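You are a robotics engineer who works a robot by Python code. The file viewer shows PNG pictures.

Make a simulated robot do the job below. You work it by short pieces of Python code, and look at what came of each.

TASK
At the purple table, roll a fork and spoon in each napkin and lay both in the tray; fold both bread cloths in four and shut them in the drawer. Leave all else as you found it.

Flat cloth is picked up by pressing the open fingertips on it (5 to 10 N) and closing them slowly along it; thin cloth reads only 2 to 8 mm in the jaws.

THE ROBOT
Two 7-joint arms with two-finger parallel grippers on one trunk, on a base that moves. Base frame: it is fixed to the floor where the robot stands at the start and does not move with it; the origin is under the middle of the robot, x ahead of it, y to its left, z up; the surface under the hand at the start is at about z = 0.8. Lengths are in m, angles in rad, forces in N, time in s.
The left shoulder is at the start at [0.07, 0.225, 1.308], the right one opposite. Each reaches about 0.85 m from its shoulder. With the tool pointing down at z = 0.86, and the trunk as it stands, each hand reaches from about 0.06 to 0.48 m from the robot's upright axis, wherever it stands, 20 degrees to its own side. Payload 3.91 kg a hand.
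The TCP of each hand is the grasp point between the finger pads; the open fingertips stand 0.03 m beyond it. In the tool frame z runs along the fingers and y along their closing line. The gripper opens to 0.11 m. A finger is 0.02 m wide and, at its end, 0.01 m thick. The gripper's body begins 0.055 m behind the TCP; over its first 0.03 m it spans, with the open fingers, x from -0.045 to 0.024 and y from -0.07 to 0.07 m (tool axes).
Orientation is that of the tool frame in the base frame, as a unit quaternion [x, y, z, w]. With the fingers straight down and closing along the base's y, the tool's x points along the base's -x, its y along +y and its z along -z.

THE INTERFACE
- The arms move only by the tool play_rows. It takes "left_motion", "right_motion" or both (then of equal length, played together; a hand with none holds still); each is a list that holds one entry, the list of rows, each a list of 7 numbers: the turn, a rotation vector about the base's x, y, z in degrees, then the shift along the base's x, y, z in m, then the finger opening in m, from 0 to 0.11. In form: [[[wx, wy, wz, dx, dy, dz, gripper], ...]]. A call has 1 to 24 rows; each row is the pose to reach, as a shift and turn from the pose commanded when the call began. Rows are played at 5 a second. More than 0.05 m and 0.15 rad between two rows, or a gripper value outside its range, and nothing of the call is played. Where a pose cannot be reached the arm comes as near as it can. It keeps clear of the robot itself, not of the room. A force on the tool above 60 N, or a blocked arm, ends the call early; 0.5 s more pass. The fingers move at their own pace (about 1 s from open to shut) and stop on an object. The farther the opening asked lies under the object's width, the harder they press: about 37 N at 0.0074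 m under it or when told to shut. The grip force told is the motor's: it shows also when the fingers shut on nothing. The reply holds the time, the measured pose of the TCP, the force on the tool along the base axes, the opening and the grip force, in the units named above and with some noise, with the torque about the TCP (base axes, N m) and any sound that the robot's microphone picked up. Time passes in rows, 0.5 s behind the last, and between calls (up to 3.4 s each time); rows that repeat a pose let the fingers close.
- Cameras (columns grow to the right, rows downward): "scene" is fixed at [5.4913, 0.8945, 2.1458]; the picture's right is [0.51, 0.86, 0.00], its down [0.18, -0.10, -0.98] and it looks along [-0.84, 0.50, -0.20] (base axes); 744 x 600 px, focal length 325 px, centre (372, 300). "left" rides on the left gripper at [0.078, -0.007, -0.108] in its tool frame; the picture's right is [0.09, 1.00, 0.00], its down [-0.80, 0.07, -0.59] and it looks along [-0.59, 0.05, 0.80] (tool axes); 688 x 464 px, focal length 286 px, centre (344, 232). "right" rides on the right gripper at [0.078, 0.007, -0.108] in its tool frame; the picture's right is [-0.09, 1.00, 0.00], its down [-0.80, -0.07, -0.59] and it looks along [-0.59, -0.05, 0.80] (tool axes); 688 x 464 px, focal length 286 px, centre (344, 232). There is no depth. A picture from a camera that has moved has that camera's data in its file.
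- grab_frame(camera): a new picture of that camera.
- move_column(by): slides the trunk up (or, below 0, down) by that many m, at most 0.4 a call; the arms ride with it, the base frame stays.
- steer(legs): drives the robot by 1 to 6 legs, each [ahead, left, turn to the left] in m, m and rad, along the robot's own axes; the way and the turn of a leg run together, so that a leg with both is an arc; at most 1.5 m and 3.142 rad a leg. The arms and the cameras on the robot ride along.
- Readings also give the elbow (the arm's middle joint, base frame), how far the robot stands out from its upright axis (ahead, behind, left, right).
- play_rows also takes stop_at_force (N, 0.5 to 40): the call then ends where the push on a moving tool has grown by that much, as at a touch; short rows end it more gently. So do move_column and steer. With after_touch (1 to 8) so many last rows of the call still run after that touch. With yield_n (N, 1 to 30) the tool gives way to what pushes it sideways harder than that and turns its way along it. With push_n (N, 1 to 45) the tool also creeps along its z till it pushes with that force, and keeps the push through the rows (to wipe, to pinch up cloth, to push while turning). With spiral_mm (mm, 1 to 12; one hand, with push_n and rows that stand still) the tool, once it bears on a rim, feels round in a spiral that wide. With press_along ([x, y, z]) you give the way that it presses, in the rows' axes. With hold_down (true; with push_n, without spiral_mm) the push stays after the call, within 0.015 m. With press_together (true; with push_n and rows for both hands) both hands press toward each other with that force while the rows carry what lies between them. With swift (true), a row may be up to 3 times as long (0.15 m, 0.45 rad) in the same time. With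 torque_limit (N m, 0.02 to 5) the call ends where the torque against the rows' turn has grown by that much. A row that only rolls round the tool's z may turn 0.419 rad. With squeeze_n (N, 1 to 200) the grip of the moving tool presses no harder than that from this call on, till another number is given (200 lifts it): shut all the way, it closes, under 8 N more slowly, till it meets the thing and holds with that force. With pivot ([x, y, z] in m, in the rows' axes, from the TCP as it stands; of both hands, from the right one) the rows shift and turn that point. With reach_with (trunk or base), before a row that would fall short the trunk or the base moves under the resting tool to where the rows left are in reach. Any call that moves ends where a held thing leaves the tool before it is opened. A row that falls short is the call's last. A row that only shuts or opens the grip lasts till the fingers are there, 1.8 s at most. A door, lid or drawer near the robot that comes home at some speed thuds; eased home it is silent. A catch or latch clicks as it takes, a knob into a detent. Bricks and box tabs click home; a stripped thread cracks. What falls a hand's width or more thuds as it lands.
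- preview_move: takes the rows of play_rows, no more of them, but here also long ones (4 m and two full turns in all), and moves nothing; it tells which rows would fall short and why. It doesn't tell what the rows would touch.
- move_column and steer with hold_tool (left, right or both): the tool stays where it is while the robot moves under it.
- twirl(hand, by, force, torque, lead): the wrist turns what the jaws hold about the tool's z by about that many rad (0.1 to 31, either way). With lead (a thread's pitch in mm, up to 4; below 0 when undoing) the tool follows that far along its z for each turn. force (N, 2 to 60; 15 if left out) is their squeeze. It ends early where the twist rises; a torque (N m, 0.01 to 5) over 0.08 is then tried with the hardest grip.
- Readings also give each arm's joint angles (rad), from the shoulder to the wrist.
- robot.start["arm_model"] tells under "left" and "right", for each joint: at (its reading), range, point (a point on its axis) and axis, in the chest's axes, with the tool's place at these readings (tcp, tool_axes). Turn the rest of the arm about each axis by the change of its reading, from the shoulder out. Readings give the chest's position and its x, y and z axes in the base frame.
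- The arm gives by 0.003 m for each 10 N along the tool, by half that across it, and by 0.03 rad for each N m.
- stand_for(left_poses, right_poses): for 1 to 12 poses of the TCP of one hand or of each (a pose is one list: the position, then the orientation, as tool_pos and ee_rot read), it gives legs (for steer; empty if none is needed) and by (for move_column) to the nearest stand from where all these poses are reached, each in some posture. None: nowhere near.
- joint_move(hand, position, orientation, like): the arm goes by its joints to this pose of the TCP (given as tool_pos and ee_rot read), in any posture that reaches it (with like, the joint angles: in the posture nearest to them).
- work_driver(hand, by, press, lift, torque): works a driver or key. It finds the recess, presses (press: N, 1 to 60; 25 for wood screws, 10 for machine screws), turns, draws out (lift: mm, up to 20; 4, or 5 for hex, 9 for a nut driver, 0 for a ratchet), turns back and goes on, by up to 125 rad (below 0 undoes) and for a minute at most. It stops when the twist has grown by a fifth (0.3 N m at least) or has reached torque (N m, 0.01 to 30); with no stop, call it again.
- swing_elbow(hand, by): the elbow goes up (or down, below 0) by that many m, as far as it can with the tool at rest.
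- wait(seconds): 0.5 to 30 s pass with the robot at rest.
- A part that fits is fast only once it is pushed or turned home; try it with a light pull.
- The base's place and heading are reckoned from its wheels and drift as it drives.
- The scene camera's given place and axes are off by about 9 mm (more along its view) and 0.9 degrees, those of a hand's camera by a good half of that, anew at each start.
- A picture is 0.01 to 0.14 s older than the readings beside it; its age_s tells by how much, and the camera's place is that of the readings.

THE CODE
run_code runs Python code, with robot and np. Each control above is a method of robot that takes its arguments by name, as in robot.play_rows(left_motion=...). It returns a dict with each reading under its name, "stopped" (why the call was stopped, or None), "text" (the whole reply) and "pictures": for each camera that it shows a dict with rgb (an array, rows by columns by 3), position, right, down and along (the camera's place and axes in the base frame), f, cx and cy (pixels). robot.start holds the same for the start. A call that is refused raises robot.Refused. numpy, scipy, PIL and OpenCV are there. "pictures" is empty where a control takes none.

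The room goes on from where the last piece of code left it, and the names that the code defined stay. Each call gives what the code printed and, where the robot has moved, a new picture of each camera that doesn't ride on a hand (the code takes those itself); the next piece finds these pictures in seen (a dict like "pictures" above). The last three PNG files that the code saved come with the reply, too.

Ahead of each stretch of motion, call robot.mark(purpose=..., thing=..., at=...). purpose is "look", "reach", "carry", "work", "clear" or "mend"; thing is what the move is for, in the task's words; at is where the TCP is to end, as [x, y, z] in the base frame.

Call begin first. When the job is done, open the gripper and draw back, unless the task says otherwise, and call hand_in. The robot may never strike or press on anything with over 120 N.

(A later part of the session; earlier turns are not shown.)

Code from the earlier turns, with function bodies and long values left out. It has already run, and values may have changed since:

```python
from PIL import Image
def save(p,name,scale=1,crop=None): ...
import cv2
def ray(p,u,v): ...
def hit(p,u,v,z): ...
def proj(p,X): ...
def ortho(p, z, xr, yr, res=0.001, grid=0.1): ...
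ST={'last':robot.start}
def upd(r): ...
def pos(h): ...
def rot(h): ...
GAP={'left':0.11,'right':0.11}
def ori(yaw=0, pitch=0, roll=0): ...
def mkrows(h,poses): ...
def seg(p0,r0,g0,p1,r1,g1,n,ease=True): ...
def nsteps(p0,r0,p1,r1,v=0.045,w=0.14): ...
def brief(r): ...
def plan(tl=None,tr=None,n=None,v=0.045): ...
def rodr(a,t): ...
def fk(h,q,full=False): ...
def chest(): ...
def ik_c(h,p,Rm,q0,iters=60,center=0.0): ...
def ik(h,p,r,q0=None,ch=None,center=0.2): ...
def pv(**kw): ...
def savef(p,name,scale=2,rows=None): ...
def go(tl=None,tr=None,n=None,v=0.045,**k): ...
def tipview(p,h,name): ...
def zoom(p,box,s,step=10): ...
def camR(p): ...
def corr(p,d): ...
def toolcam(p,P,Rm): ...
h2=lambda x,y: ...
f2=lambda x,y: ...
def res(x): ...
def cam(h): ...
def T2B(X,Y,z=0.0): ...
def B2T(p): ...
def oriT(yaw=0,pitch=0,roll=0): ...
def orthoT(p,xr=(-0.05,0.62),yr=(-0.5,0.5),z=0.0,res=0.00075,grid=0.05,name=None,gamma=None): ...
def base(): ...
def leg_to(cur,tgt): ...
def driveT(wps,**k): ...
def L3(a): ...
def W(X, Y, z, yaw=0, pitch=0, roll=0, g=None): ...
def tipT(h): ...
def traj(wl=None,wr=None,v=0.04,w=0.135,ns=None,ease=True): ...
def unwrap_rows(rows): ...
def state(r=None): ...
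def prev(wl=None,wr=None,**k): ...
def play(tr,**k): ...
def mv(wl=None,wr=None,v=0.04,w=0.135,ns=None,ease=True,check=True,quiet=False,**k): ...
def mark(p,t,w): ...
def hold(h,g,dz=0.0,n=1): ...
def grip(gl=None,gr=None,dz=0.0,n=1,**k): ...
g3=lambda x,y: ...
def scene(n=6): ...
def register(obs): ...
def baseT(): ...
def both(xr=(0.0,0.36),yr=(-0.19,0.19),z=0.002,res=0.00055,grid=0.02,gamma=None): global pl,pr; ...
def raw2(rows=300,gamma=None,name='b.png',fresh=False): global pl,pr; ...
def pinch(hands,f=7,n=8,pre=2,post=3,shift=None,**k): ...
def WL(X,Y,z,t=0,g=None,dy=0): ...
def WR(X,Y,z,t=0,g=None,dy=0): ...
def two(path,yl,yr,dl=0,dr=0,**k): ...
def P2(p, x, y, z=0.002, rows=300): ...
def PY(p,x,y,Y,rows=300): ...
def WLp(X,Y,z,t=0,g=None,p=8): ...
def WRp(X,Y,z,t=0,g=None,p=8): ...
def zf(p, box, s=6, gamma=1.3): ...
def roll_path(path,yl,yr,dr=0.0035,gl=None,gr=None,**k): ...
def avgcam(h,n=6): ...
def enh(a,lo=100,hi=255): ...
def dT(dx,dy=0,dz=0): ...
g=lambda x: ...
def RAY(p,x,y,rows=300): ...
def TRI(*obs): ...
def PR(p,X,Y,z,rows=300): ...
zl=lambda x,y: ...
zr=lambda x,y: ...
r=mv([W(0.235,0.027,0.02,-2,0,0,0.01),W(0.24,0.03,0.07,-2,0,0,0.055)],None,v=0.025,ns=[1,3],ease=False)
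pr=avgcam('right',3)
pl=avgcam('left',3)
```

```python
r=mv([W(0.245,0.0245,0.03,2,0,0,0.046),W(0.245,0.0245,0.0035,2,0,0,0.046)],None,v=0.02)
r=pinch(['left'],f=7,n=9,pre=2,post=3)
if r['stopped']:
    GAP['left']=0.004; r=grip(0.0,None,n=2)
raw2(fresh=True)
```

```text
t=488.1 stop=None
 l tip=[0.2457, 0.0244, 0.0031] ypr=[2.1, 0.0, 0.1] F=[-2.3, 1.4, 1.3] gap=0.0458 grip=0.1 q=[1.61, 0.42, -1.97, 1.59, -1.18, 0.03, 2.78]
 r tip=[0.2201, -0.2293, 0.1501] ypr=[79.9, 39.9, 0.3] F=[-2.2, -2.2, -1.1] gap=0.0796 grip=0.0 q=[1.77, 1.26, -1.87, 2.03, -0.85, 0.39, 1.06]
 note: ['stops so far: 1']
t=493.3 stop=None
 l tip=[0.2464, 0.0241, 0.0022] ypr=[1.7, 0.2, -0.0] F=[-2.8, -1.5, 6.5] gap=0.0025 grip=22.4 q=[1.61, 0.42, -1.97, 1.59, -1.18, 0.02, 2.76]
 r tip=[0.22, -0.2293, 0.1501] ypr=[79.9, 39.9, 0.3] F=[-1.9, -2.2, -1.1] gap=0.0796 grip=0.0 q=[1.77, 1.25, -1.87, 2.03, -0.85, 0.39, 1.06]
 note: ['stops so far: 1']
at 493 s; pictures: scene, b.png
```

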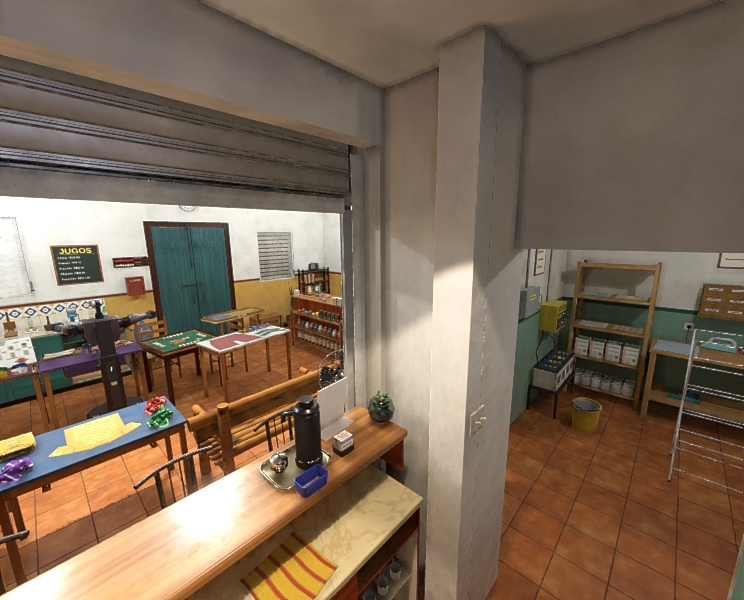

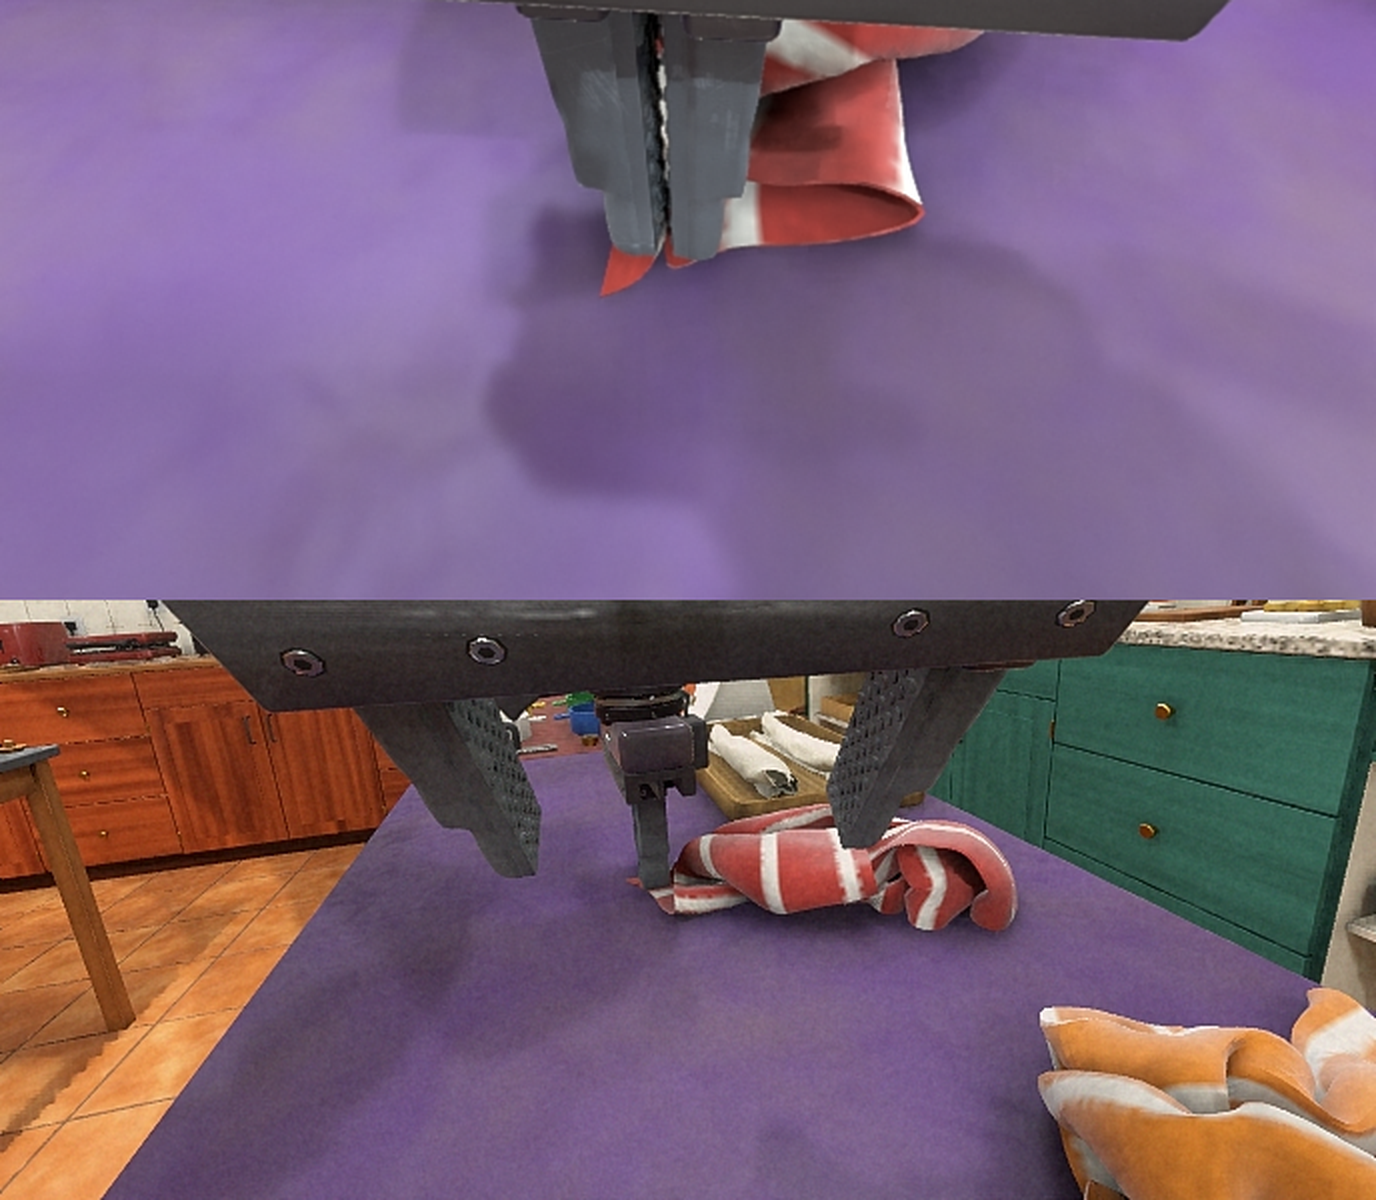

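```python
mark('work','red-striped bread cloth: lift it by a corner to shake it out',W(0.22,0.06,0.45,-90,10))
r=mv([W(0.255,0.024,0.06,-5,2,0,0.0),W(0.265,0.03,0.17,-40,6),W(0.23,0.05,0.28,-88,10)],None,v=0.035)
print(ST['last']['trunk travel left (down, up)'])
raw2(fresh=True)
```

```text
t=496.7 stop=None
 l tip=[0.2298, 0.0499, 0.2774] ypr=[-87.5, 9.8, -0.3] F=[-1.1, 1.9, -0.1] gap=0.0021 grip=20.3 q=[2.33, 0.65, -2.01, 1.83, -1.29, 0.65, 1.23]
 r tip=[0.2203, -0.2291, 0.15] ypr=[79.9, 39.9, 0.3] F=[-1.1, -1.5, -1.6] gap=0.0796 grip=0.0 q=[1.77, 1.25, -1.87, 2.03, -0.85, 0.39, 1.06]
 note: ['stops so far: 1']
[-0.697, 0.243]
at 498 s; pictures: scene, b.png
```

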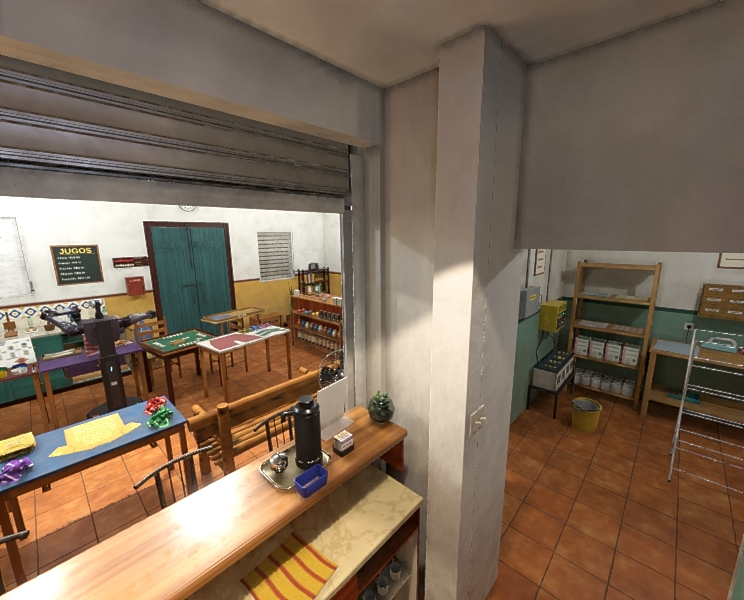

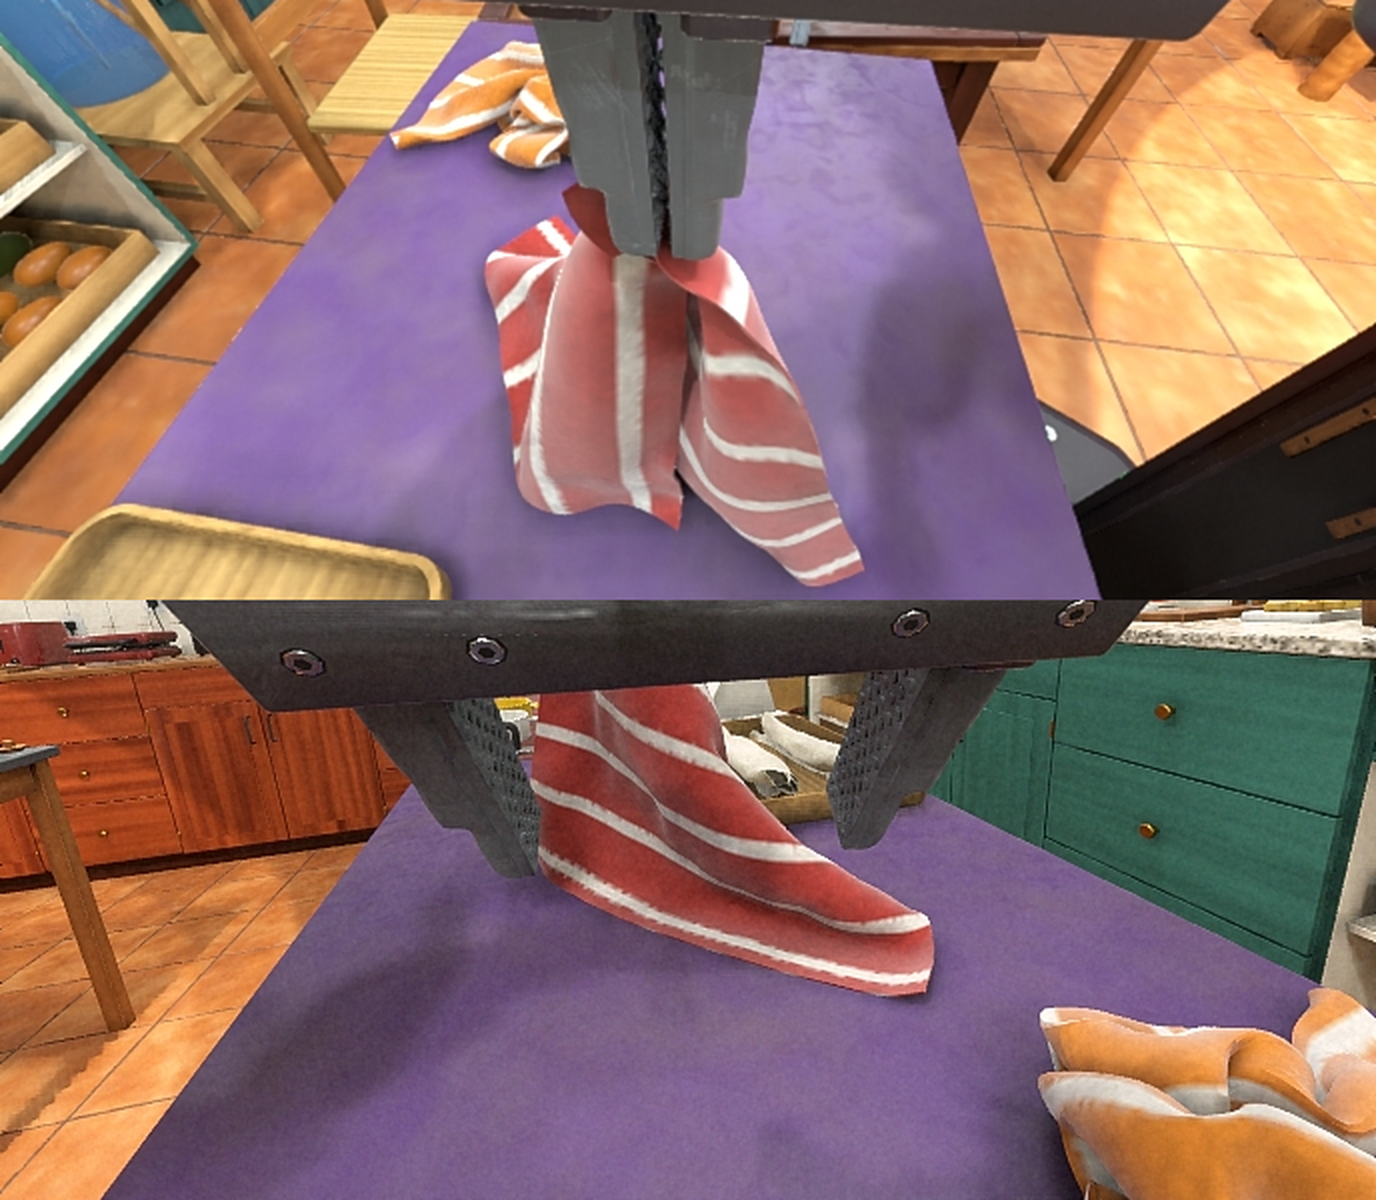

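```python
state()
raw2()
```

```text
t=496.7 stop=None
 l tip=[0.2298, 0.0499, 0.2774] ypr=[-87.5, 9.8, -0.3] F=[-1.1, 1.9, -0.1] gap=0.0021 grip=20.3 q=[2.33, 0.65, -2.01, 1.83, -1.29, 0.65, 1.23]
 r tip=[0.2203, -0.2291, 0.15] ypr=[79.9, 39.9, 0.3] F=[-1.1, -1.5, -1.6] gap=0.0796 grip=0.0 q=[1.77, 1.25, -1.87, 2.03, -0.85, 0.39, 1.06]
 note: ['stops so far: 1']
at 498 s; pictures: b.png
```

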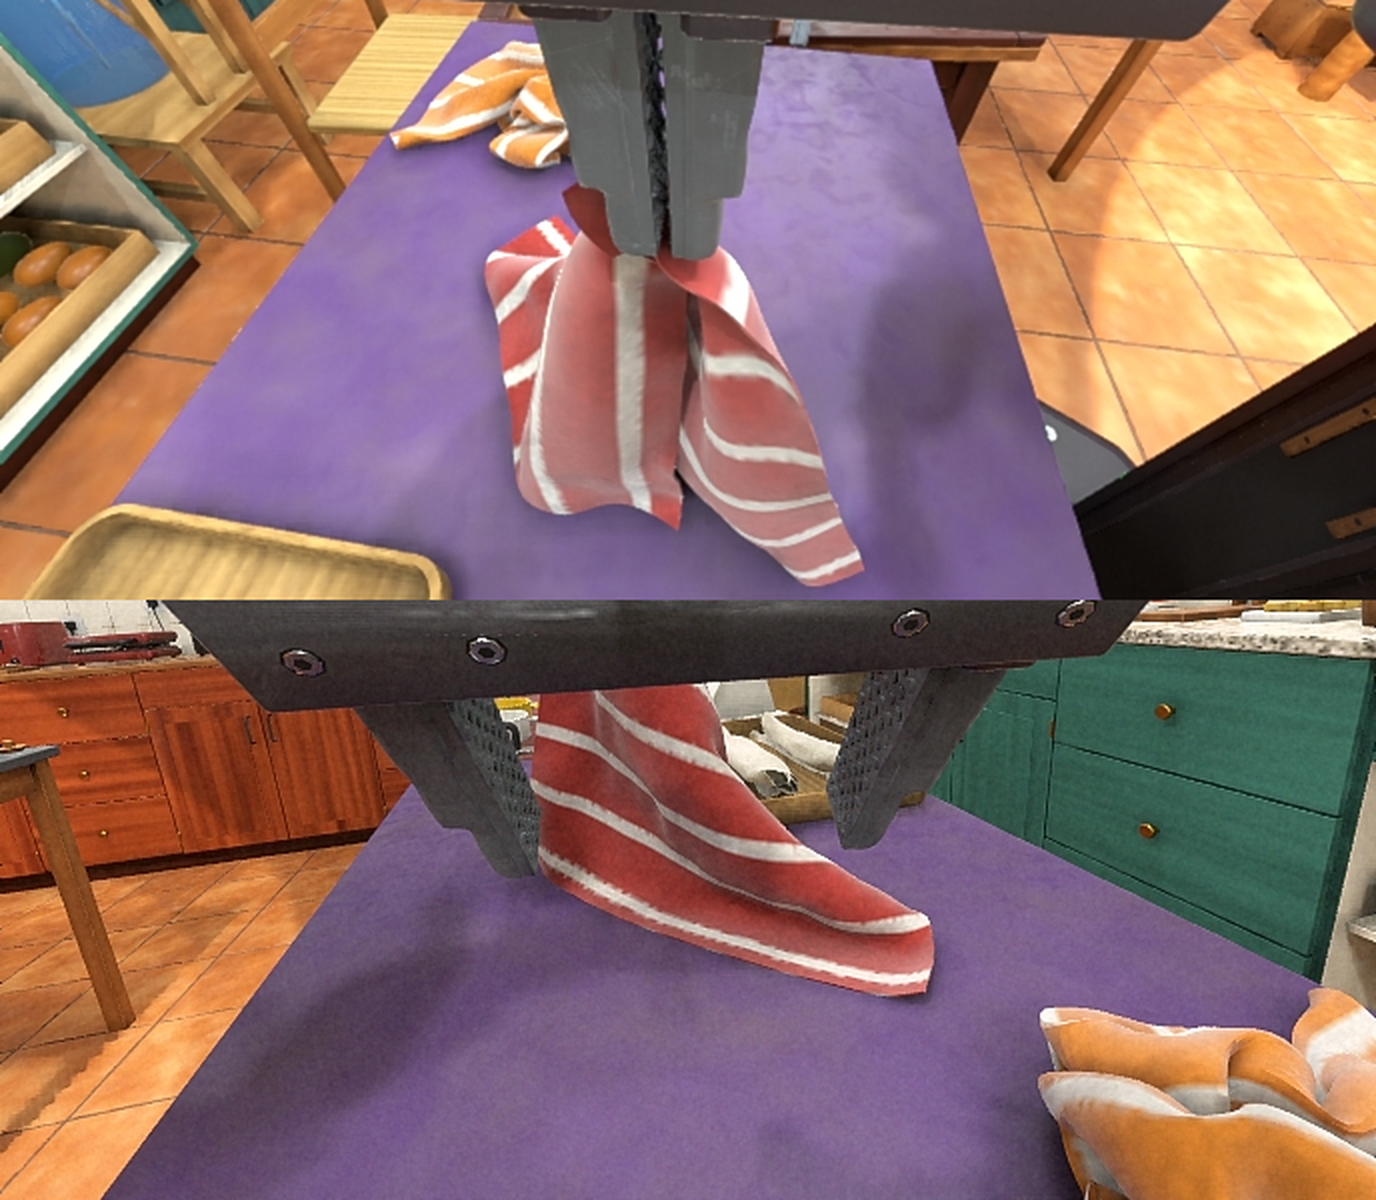

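```python
raw2(fresh=True)
for nm,xy in dict(C1=(863,572),C1b=(815,585),C3=(680,528),C3b=(540,513),C4=(555,217)).items():
    for z in (0.002,0.02,0.04):
        q=P2(pl,*xy,z); print(nm,z,q,np.linalg.norm(q-tipT('left')).round(3))
print(P2(pr,925,992),P2(pr,545,880))
print(B2T(pl['position']),B2T(pr['position']))
```

```text
C1 0.002 [0.1223 0.0603 0.002 ] 0.296
C1 0.02 [0.1267 0.0639 0.02  ] 0.278
C1 0.04 [0.1315 0.0678 0.04  ] 0.258
C1b 0.002 [0.1486 0.0695 0.002 ] 0.288
C1b 0.02 [0.1518 0.0726 0.02  ] 0.27
C1b 0.04 [0.1553 0.0761 0.04  ] 0.25
C3 0.002 [0.2243 0.0533 0.002 ] 0.276
C3 0.02 [0.224  0.0572 0.02  ] 0.258
C3 0.04 [0.2236 0.0615 0.04  ] 0.238
C3b 0.002 [0.3055 0.0566 0.002 ] 0.286
C3b 0.02 [0.3013 0.0603 0.02  ] 0.267
C3b 0.04 [0.2967 0.0645 0.04  ] 0.247
C4 0.002 [ 0.3603 -0.154   0.002 ] 0.367
C4 0.02 [ 0.3536 -0.1405  0.02  ] 0.343
C4 0.04 [ 0.3461 -0.1255  0.04  ] 0.317
[ 0.359  -0.1471  0.002 ] [0.1629 0.0556 0.002 ]
[0.21656482 0.1364626  0.38859671] [ 0.18841301 -0.37447369  0.21218937]
at 499 s; pictures: b.png
```

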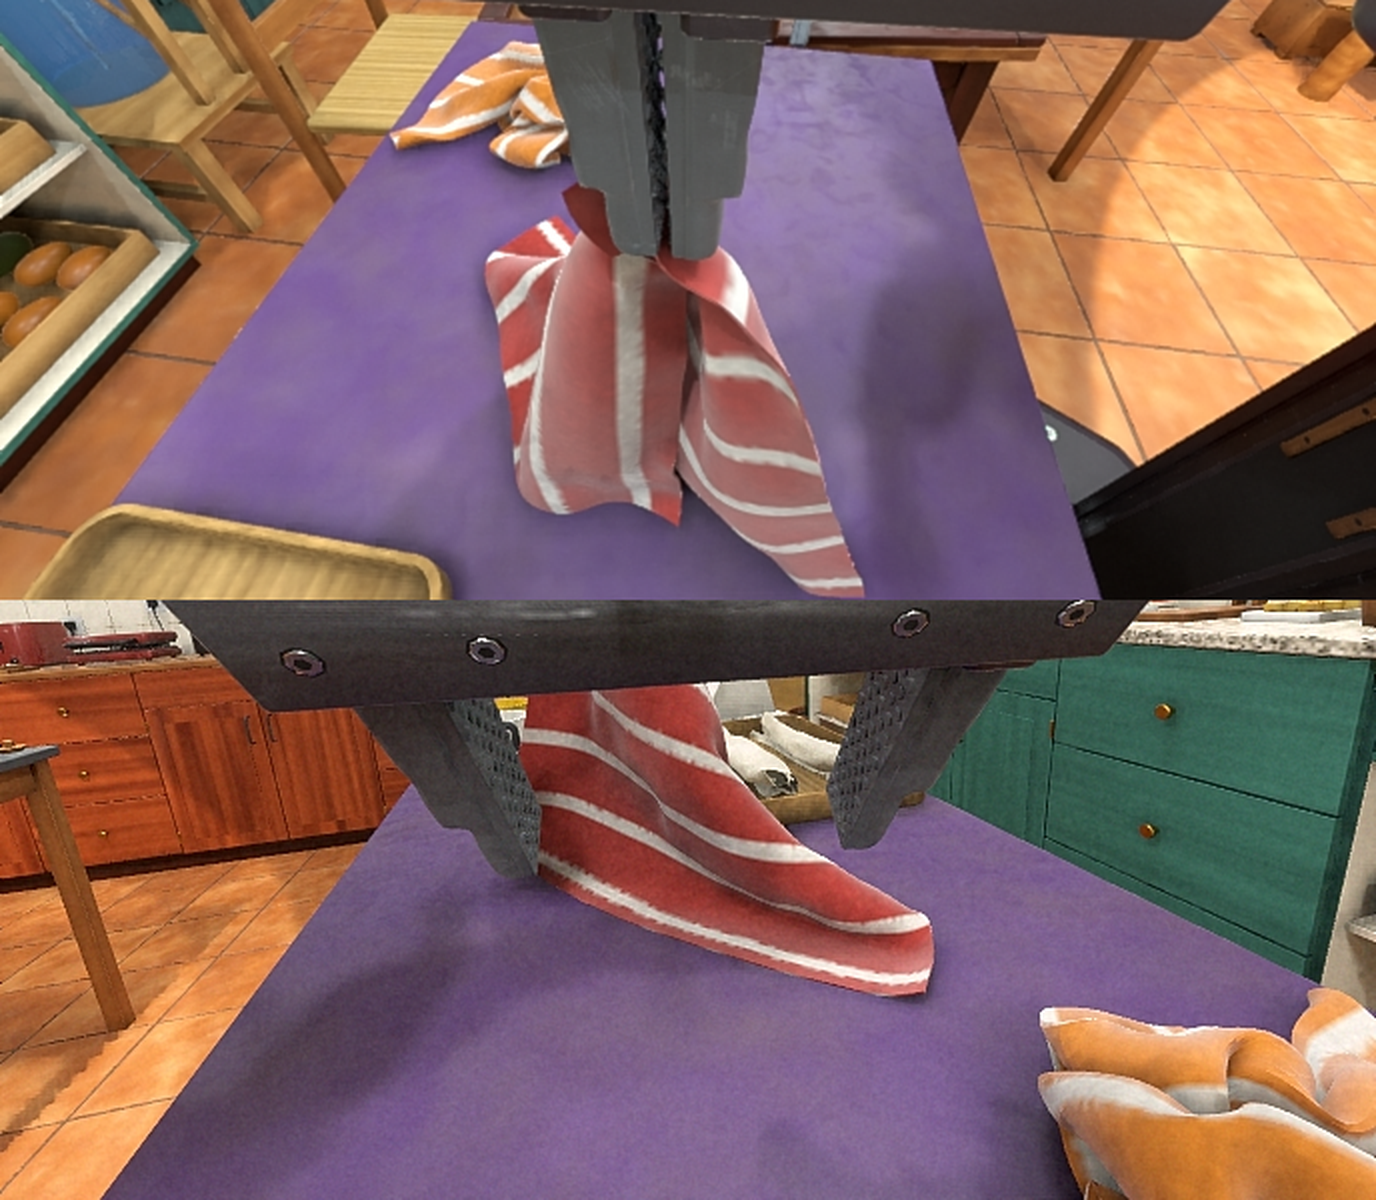

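```python
pl=avgcam('left',6)
Image.fromarray(zf(pl,(460,150,900,600),4,1.0)).save('c.png')
ps=scene(8)
uv,a=proj(ps,T2B(0.23,0.05,0.15)); print(uv)
u,v=np.ravel(uv).astype(int)
Image.fromarray(cv2.resize(np.ascontiguousarray(ps['rgb'][v-50:v+40,u-60:u+60]),None,fx=8,fy=8,interpolation=cv2.INTER_CUBIC)).save('d.png')
```

```text
[ 81.75613969 337.4735291 ]
at 499 s; pictures: c.png, d.png
```

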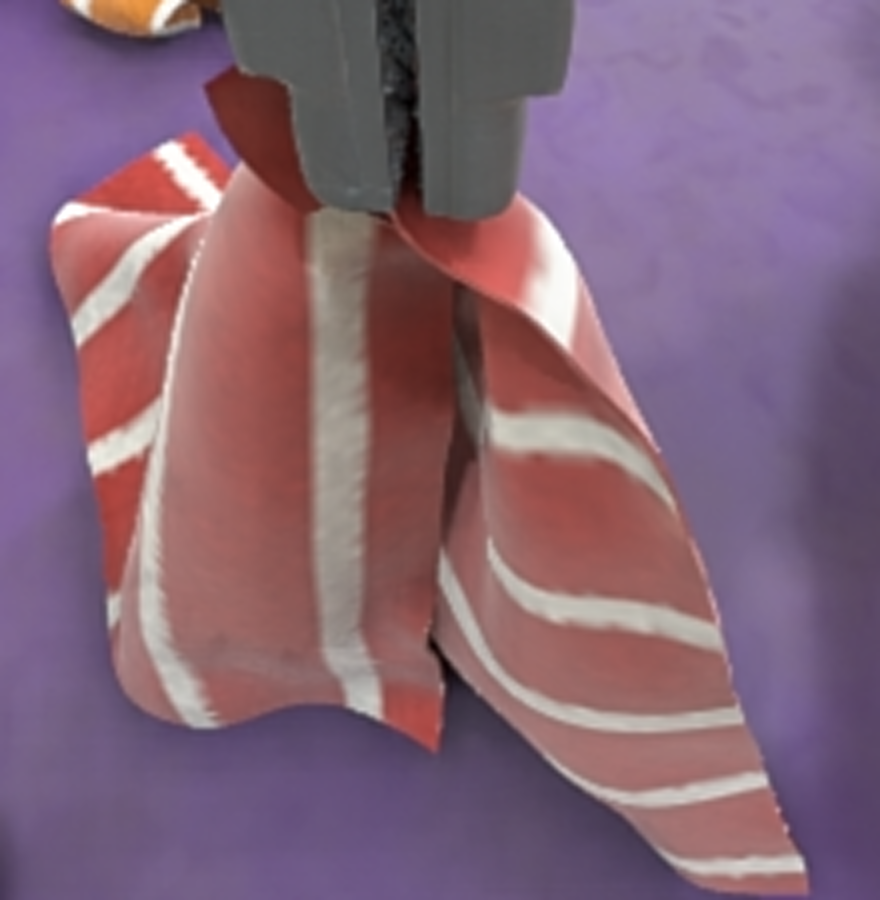

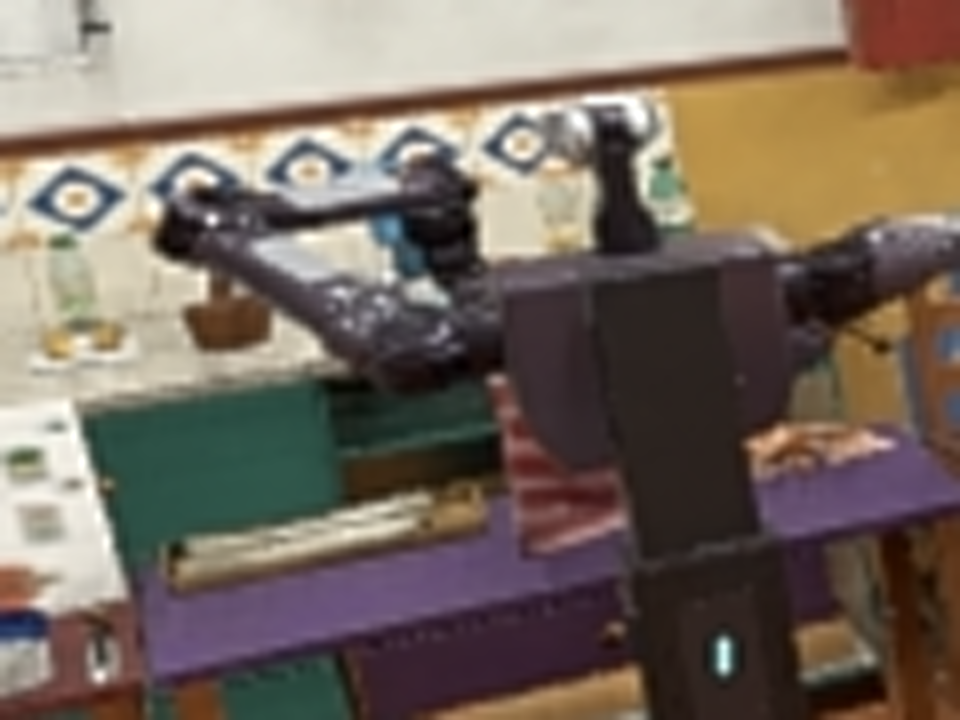

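```python
wl=[W(0.24,0.15,0.255,-75,10,0),W(0.225,0.22,0.20,-60,8,0),W(0.20,0.28,0.12,-45,5,0)]
for yaw,p in ((70,5),(70,12),(70,20),(60,15)):
    wr=[W(0.20,-0.17,0.14,78,33,0,0.07),W(0.17,-0.08,0.12,74,24,0,0.06),W(0.15,0.02,0.08,yaw,p,0,0.05),W(0.145,0.085,0.0,yaw,p,0,0.05)]
    print(yaw,p,prev(wl,wr))
```

```text
70 5 (12, 'every row is in reach')
70 12 (12, 'every row is in reach')
70 20 (12, 'every row is in reach')
60 15 (12, 'every row is in reach')
at 499 s; pictures: scene
```

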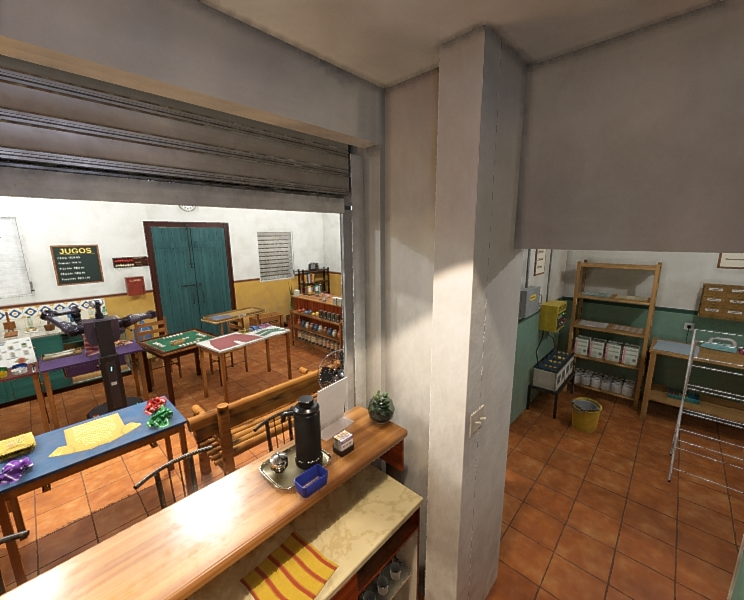

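```python
wl=[W(0.24,0.15,0.255,-75,10,0),W(0.225,0.22,0.20,-60,8,0),W(0.20,0.28,0.12,-45,5,0)]
wr=[W(0.19,-0.17,0.14,78,30,0,0.07),W(0.16,-0.07,0.12,74,20,0,0.06),W(0.14,0.04,0.08,70,8,0,0.05)]
mark('reach','red bread cloth',wr[-1])
mv(wl,wr,v=0.03)
both(xr=(0.0,0.42),yr=(-0.12,0.32),res=0.00065)
raw2()
```

```text
t=502.7 stop=None
 l tip=[0.2001, 0.2808, 0.1189] ypr=[-45.5, 5.2, 0.0] F=[-3.5, 1.1, 0.9] gap=0.0019 grip=19.9 q=[2.26, 1.24, -2.35, 1.94, -1.3, 0.16, 1.42]
 r tip=[0.1401, 0.0402, 0.0801] ypr=[70.2, 8.0, 0.1] F=[-0.8, -2.1, -2.2] gap=0.0498 grip=0.1 q=[1.74, -0.01, -1.83, 1.72, -1.17, 0.06, 2.08]
 note: ['stops so far: 1']
at 503 s; pictures: scene, a.png, b.png
```

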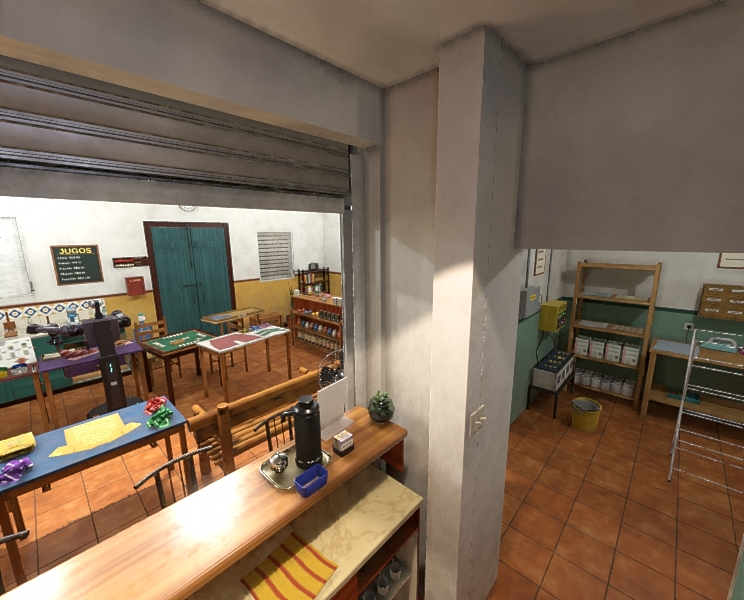

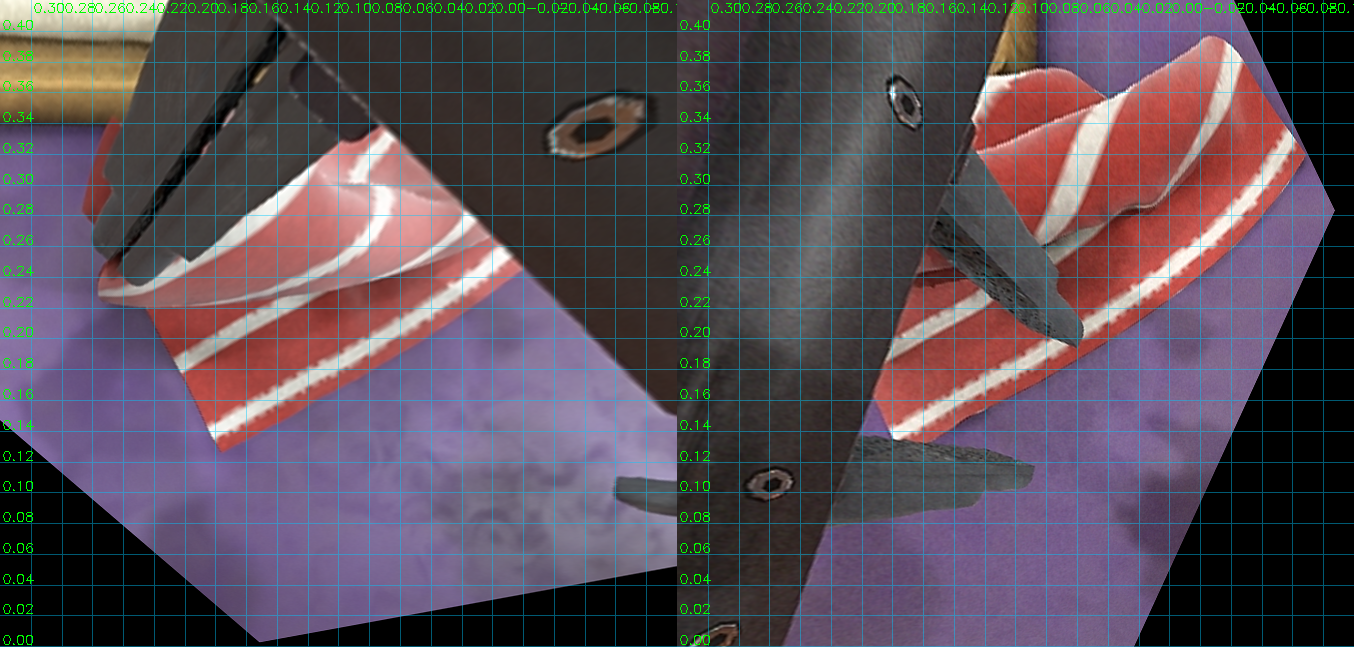

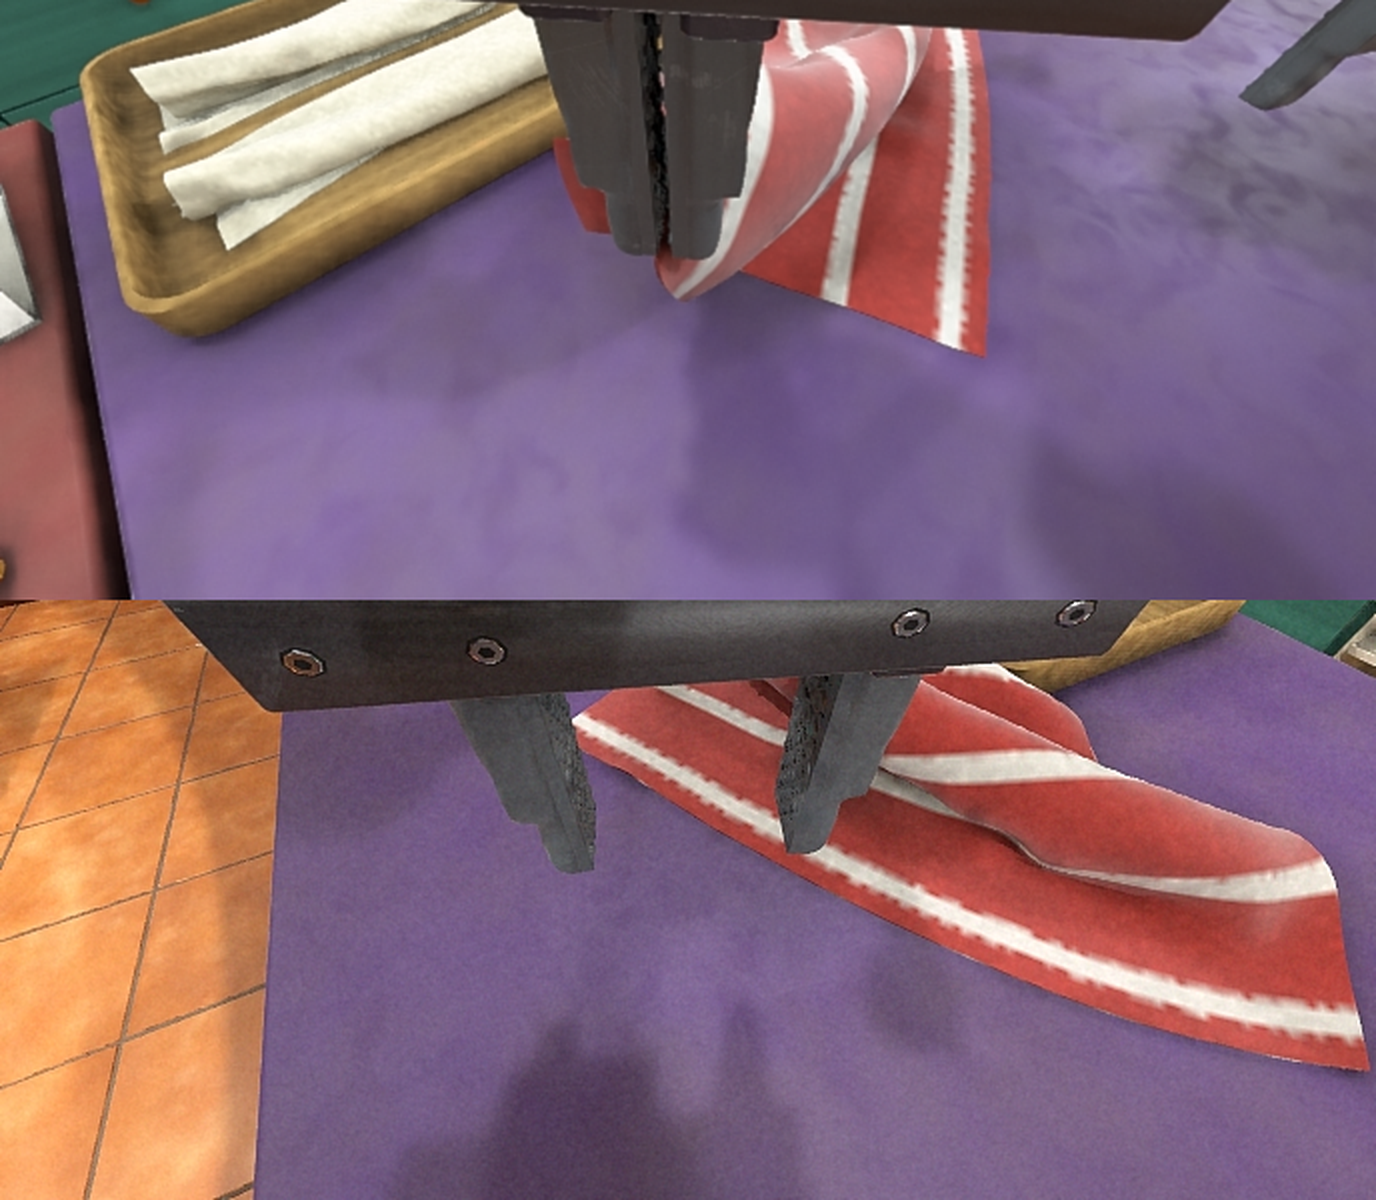

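```python
wl=[W(0.225,0.295,0.09,-48,5,0,0.0),W(0.235,0.30,0.085,-50,5,0,0.046),W(0.225,0.29,0.10,-52,5,0,0.046),W(0.155,0.185,0.07,-60,5,0,0.046)]
wr=[W(0.17,0.01,0.09,80,8,0,0.046),W(0.21,-0.02,0.095,95,8,0,0.046),W(0.26,-0.04,0.095,110,8,0,0.046),W(0.32,-0.06,0.08,132,5,0,0.046)]
mark('reach','red bread cloth',wl[-1])
mv(wl,wr,v=0.035,ns=[None,4,3,None])
both(xr=(0.04,0.44),yr=(-0.14,0.28),res=0.00062)
raw2()
```

```text
t=506.3 stop=None
 l tip=[0.1543, 0.1845, 0.0704] ypr=[-59.5, 5.0, 0.0] F=[-2.6, -0.5, 0.3] gap=0.0458 grip=0.0 q=[2.01, 1.14, -2.22, 2.17, -1.18, 0.01, 1.51]
 r tip=[0.3199, -0.0597, 0.0797] ypr=[131.8, 5.1, -0.3] F=[-0.3, 0.6, 0.3] gap=0.0458 grip=0.0 q=[1.86, -0.04, -2.23, 1.15, -1.0, 0.6, 0.53]
 note: ['stops so far: 1']
at 506 s; pictures: scene, a.png, b.png
```

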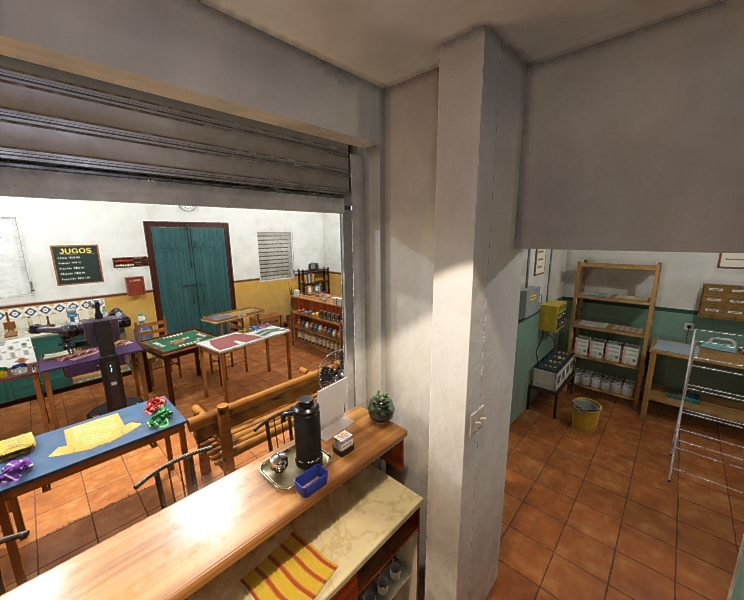

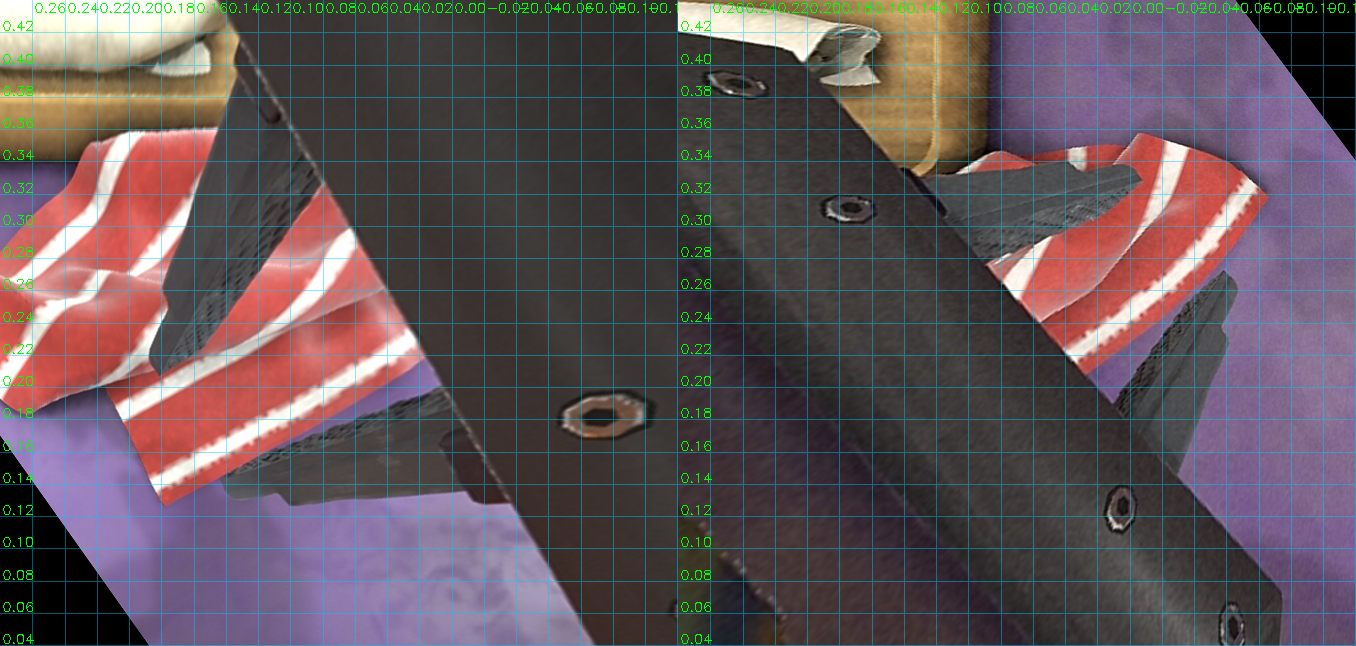

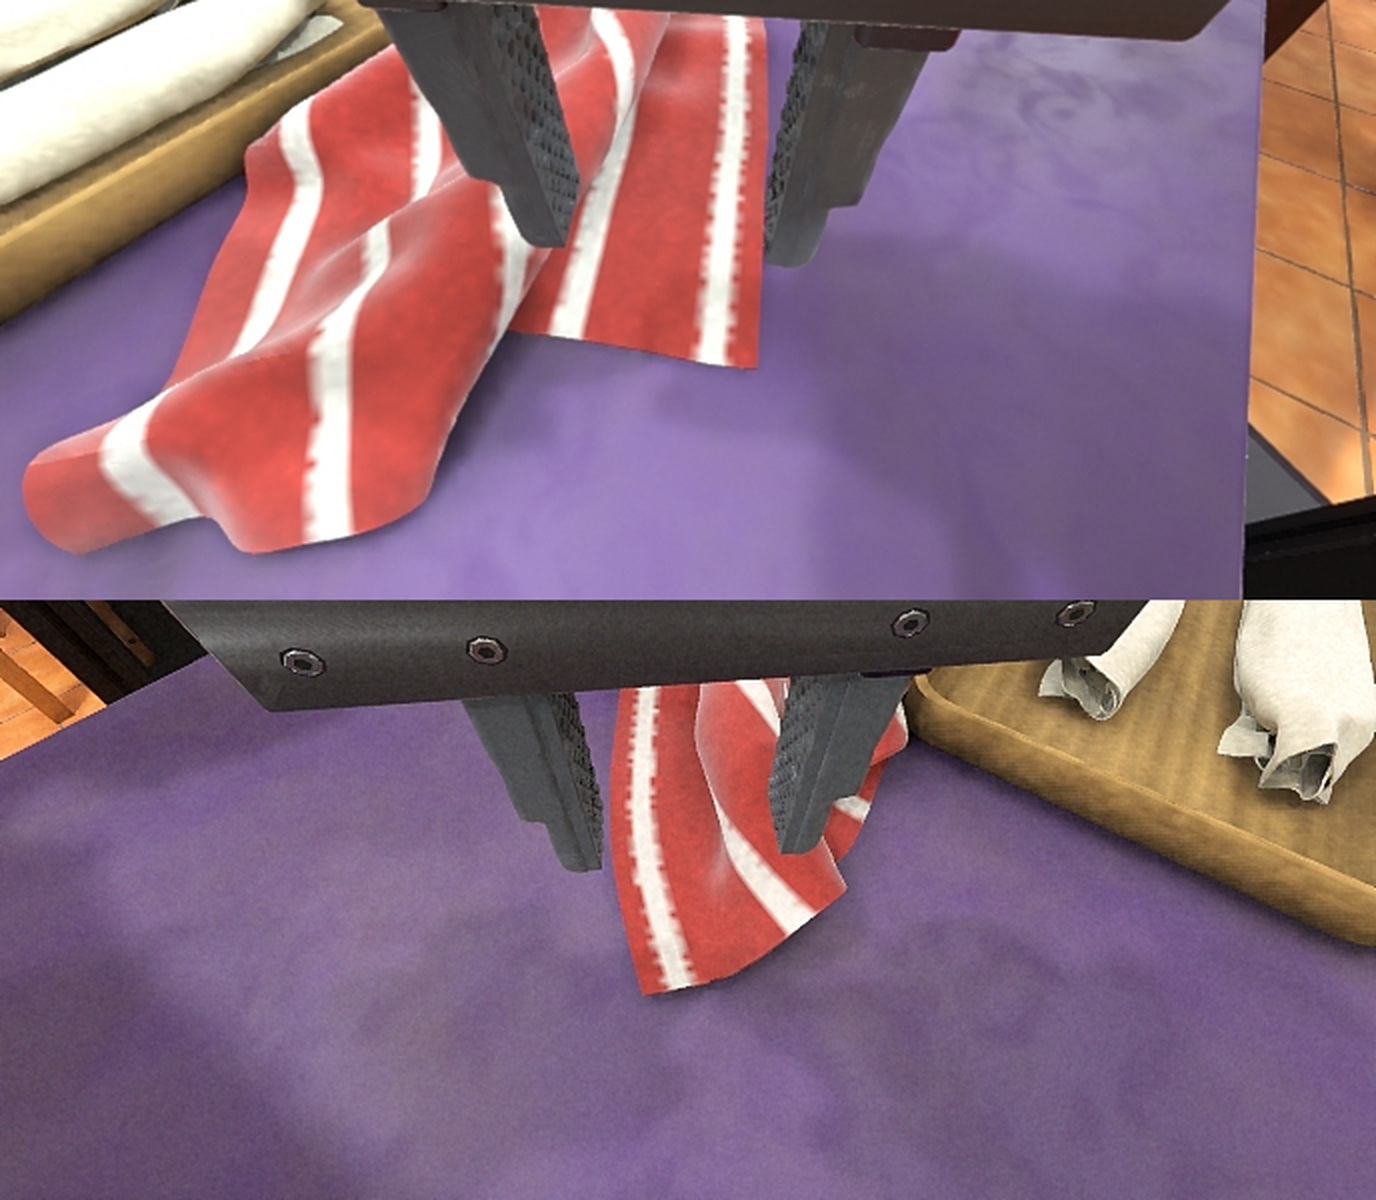

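```python
c1=P2(pl,757,369); a1=P2(pl,764,200); c4=P2(pr,644,994); a4=P2(pr,618,880)
print(c1,a1,c4,a4)
def cornerW(c,a,side,gap,out=0.006,al=0.022,z=0.003,pitch=3,yaw=None):
    d=(a-c)[:2]; d/=np.linalg.norm(d); hd=np.degrees(np.arctan2(d[1],d[0])) if yaw is None else yaw
    n=np.array([-d[1],d[0]])*side
    q=c[:2]+d*al+n*(out+gap/2); print('centre',q.round(4),'heading',round(hd,1))
    return W(q[0],q[1],z,hd,pitch,0,gap)
wl=[cornerW(c1,a1,+1,0.045,z=0.02),cornerW(c1,a1,+1,0.045,z=0.004)]
wr=[cornerW(c4,a4,-1,0.042,z=0.02,out=0.005),cornerW(c4,a4,-1,0.042,z=0.004,out=0.005)]
mark('reach','red bread cloth',wl[-1])
mv(wl,wr,v=0.02)
raw2(fresh=True,name='a.png')
pinch(['left','right'],f=7,n=9)
raw2(fresh=True)
```

```text
[0.1262 0.1784 0.002 ] [0.1579 0.1197 0.002 ] [ 0.3183 -0.0855  0.002 ] [ 0.2814 -0.0577  0.002 ]
centre [0.1617 0.1726] heading -61.6
centre [0.1617 0.1726] heading -61.6
centre [ 0.3164 -0.0515] heading 143.0
centre [ 0.3164 -0.0515] heading 143.0
t=507.8 stop=None
 l tip=[0.1614, 0.1736, 0.0042] ypr=[-61.6, 3.0, -0.0] F=[-1.8, 1.1, -0.2] gap=0.0458 grip=0.0 q=[1.72, 1.03, -2.14, 2.03, -1.09, -0.12, 1.44]
 r tip=[0.3161, -0.052, 0.0034] ypr=[143.2, 3.0, -0.0] F=[-0.8, -1.1, 0.6] gap=0.0428 grip=0.1 q=[1.66, -0.11, -2.23, 1.0, -1.01, 0.47, 0.28]
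 note: ['stops so far: 1']
t=514.5 stop=None
 l tip=[0.163, 0.1731, 0.0023] ypr=[-61.8, 2.8, 0.2] F=[-2.4, -0.7, 6.6] gap=0.0027 grip=22.3 q=[1.71, 1.02, -2.13, 2.02, -1.09, -0.12, 1.44]
 r tip=[0.3163, -0.0517, 0.002] ypr=[143.1, 2.9, -0.1] F=[-0.1, -1.1, 6.2] gap=0.0027 grip=22.5 q=[1.65, -0.12, -2.23, 0.99, -1.01, 0.47, 0.28]
 note: ['stops so far: 1']
at 515 s; pictures: scene, a.png, b.png
```

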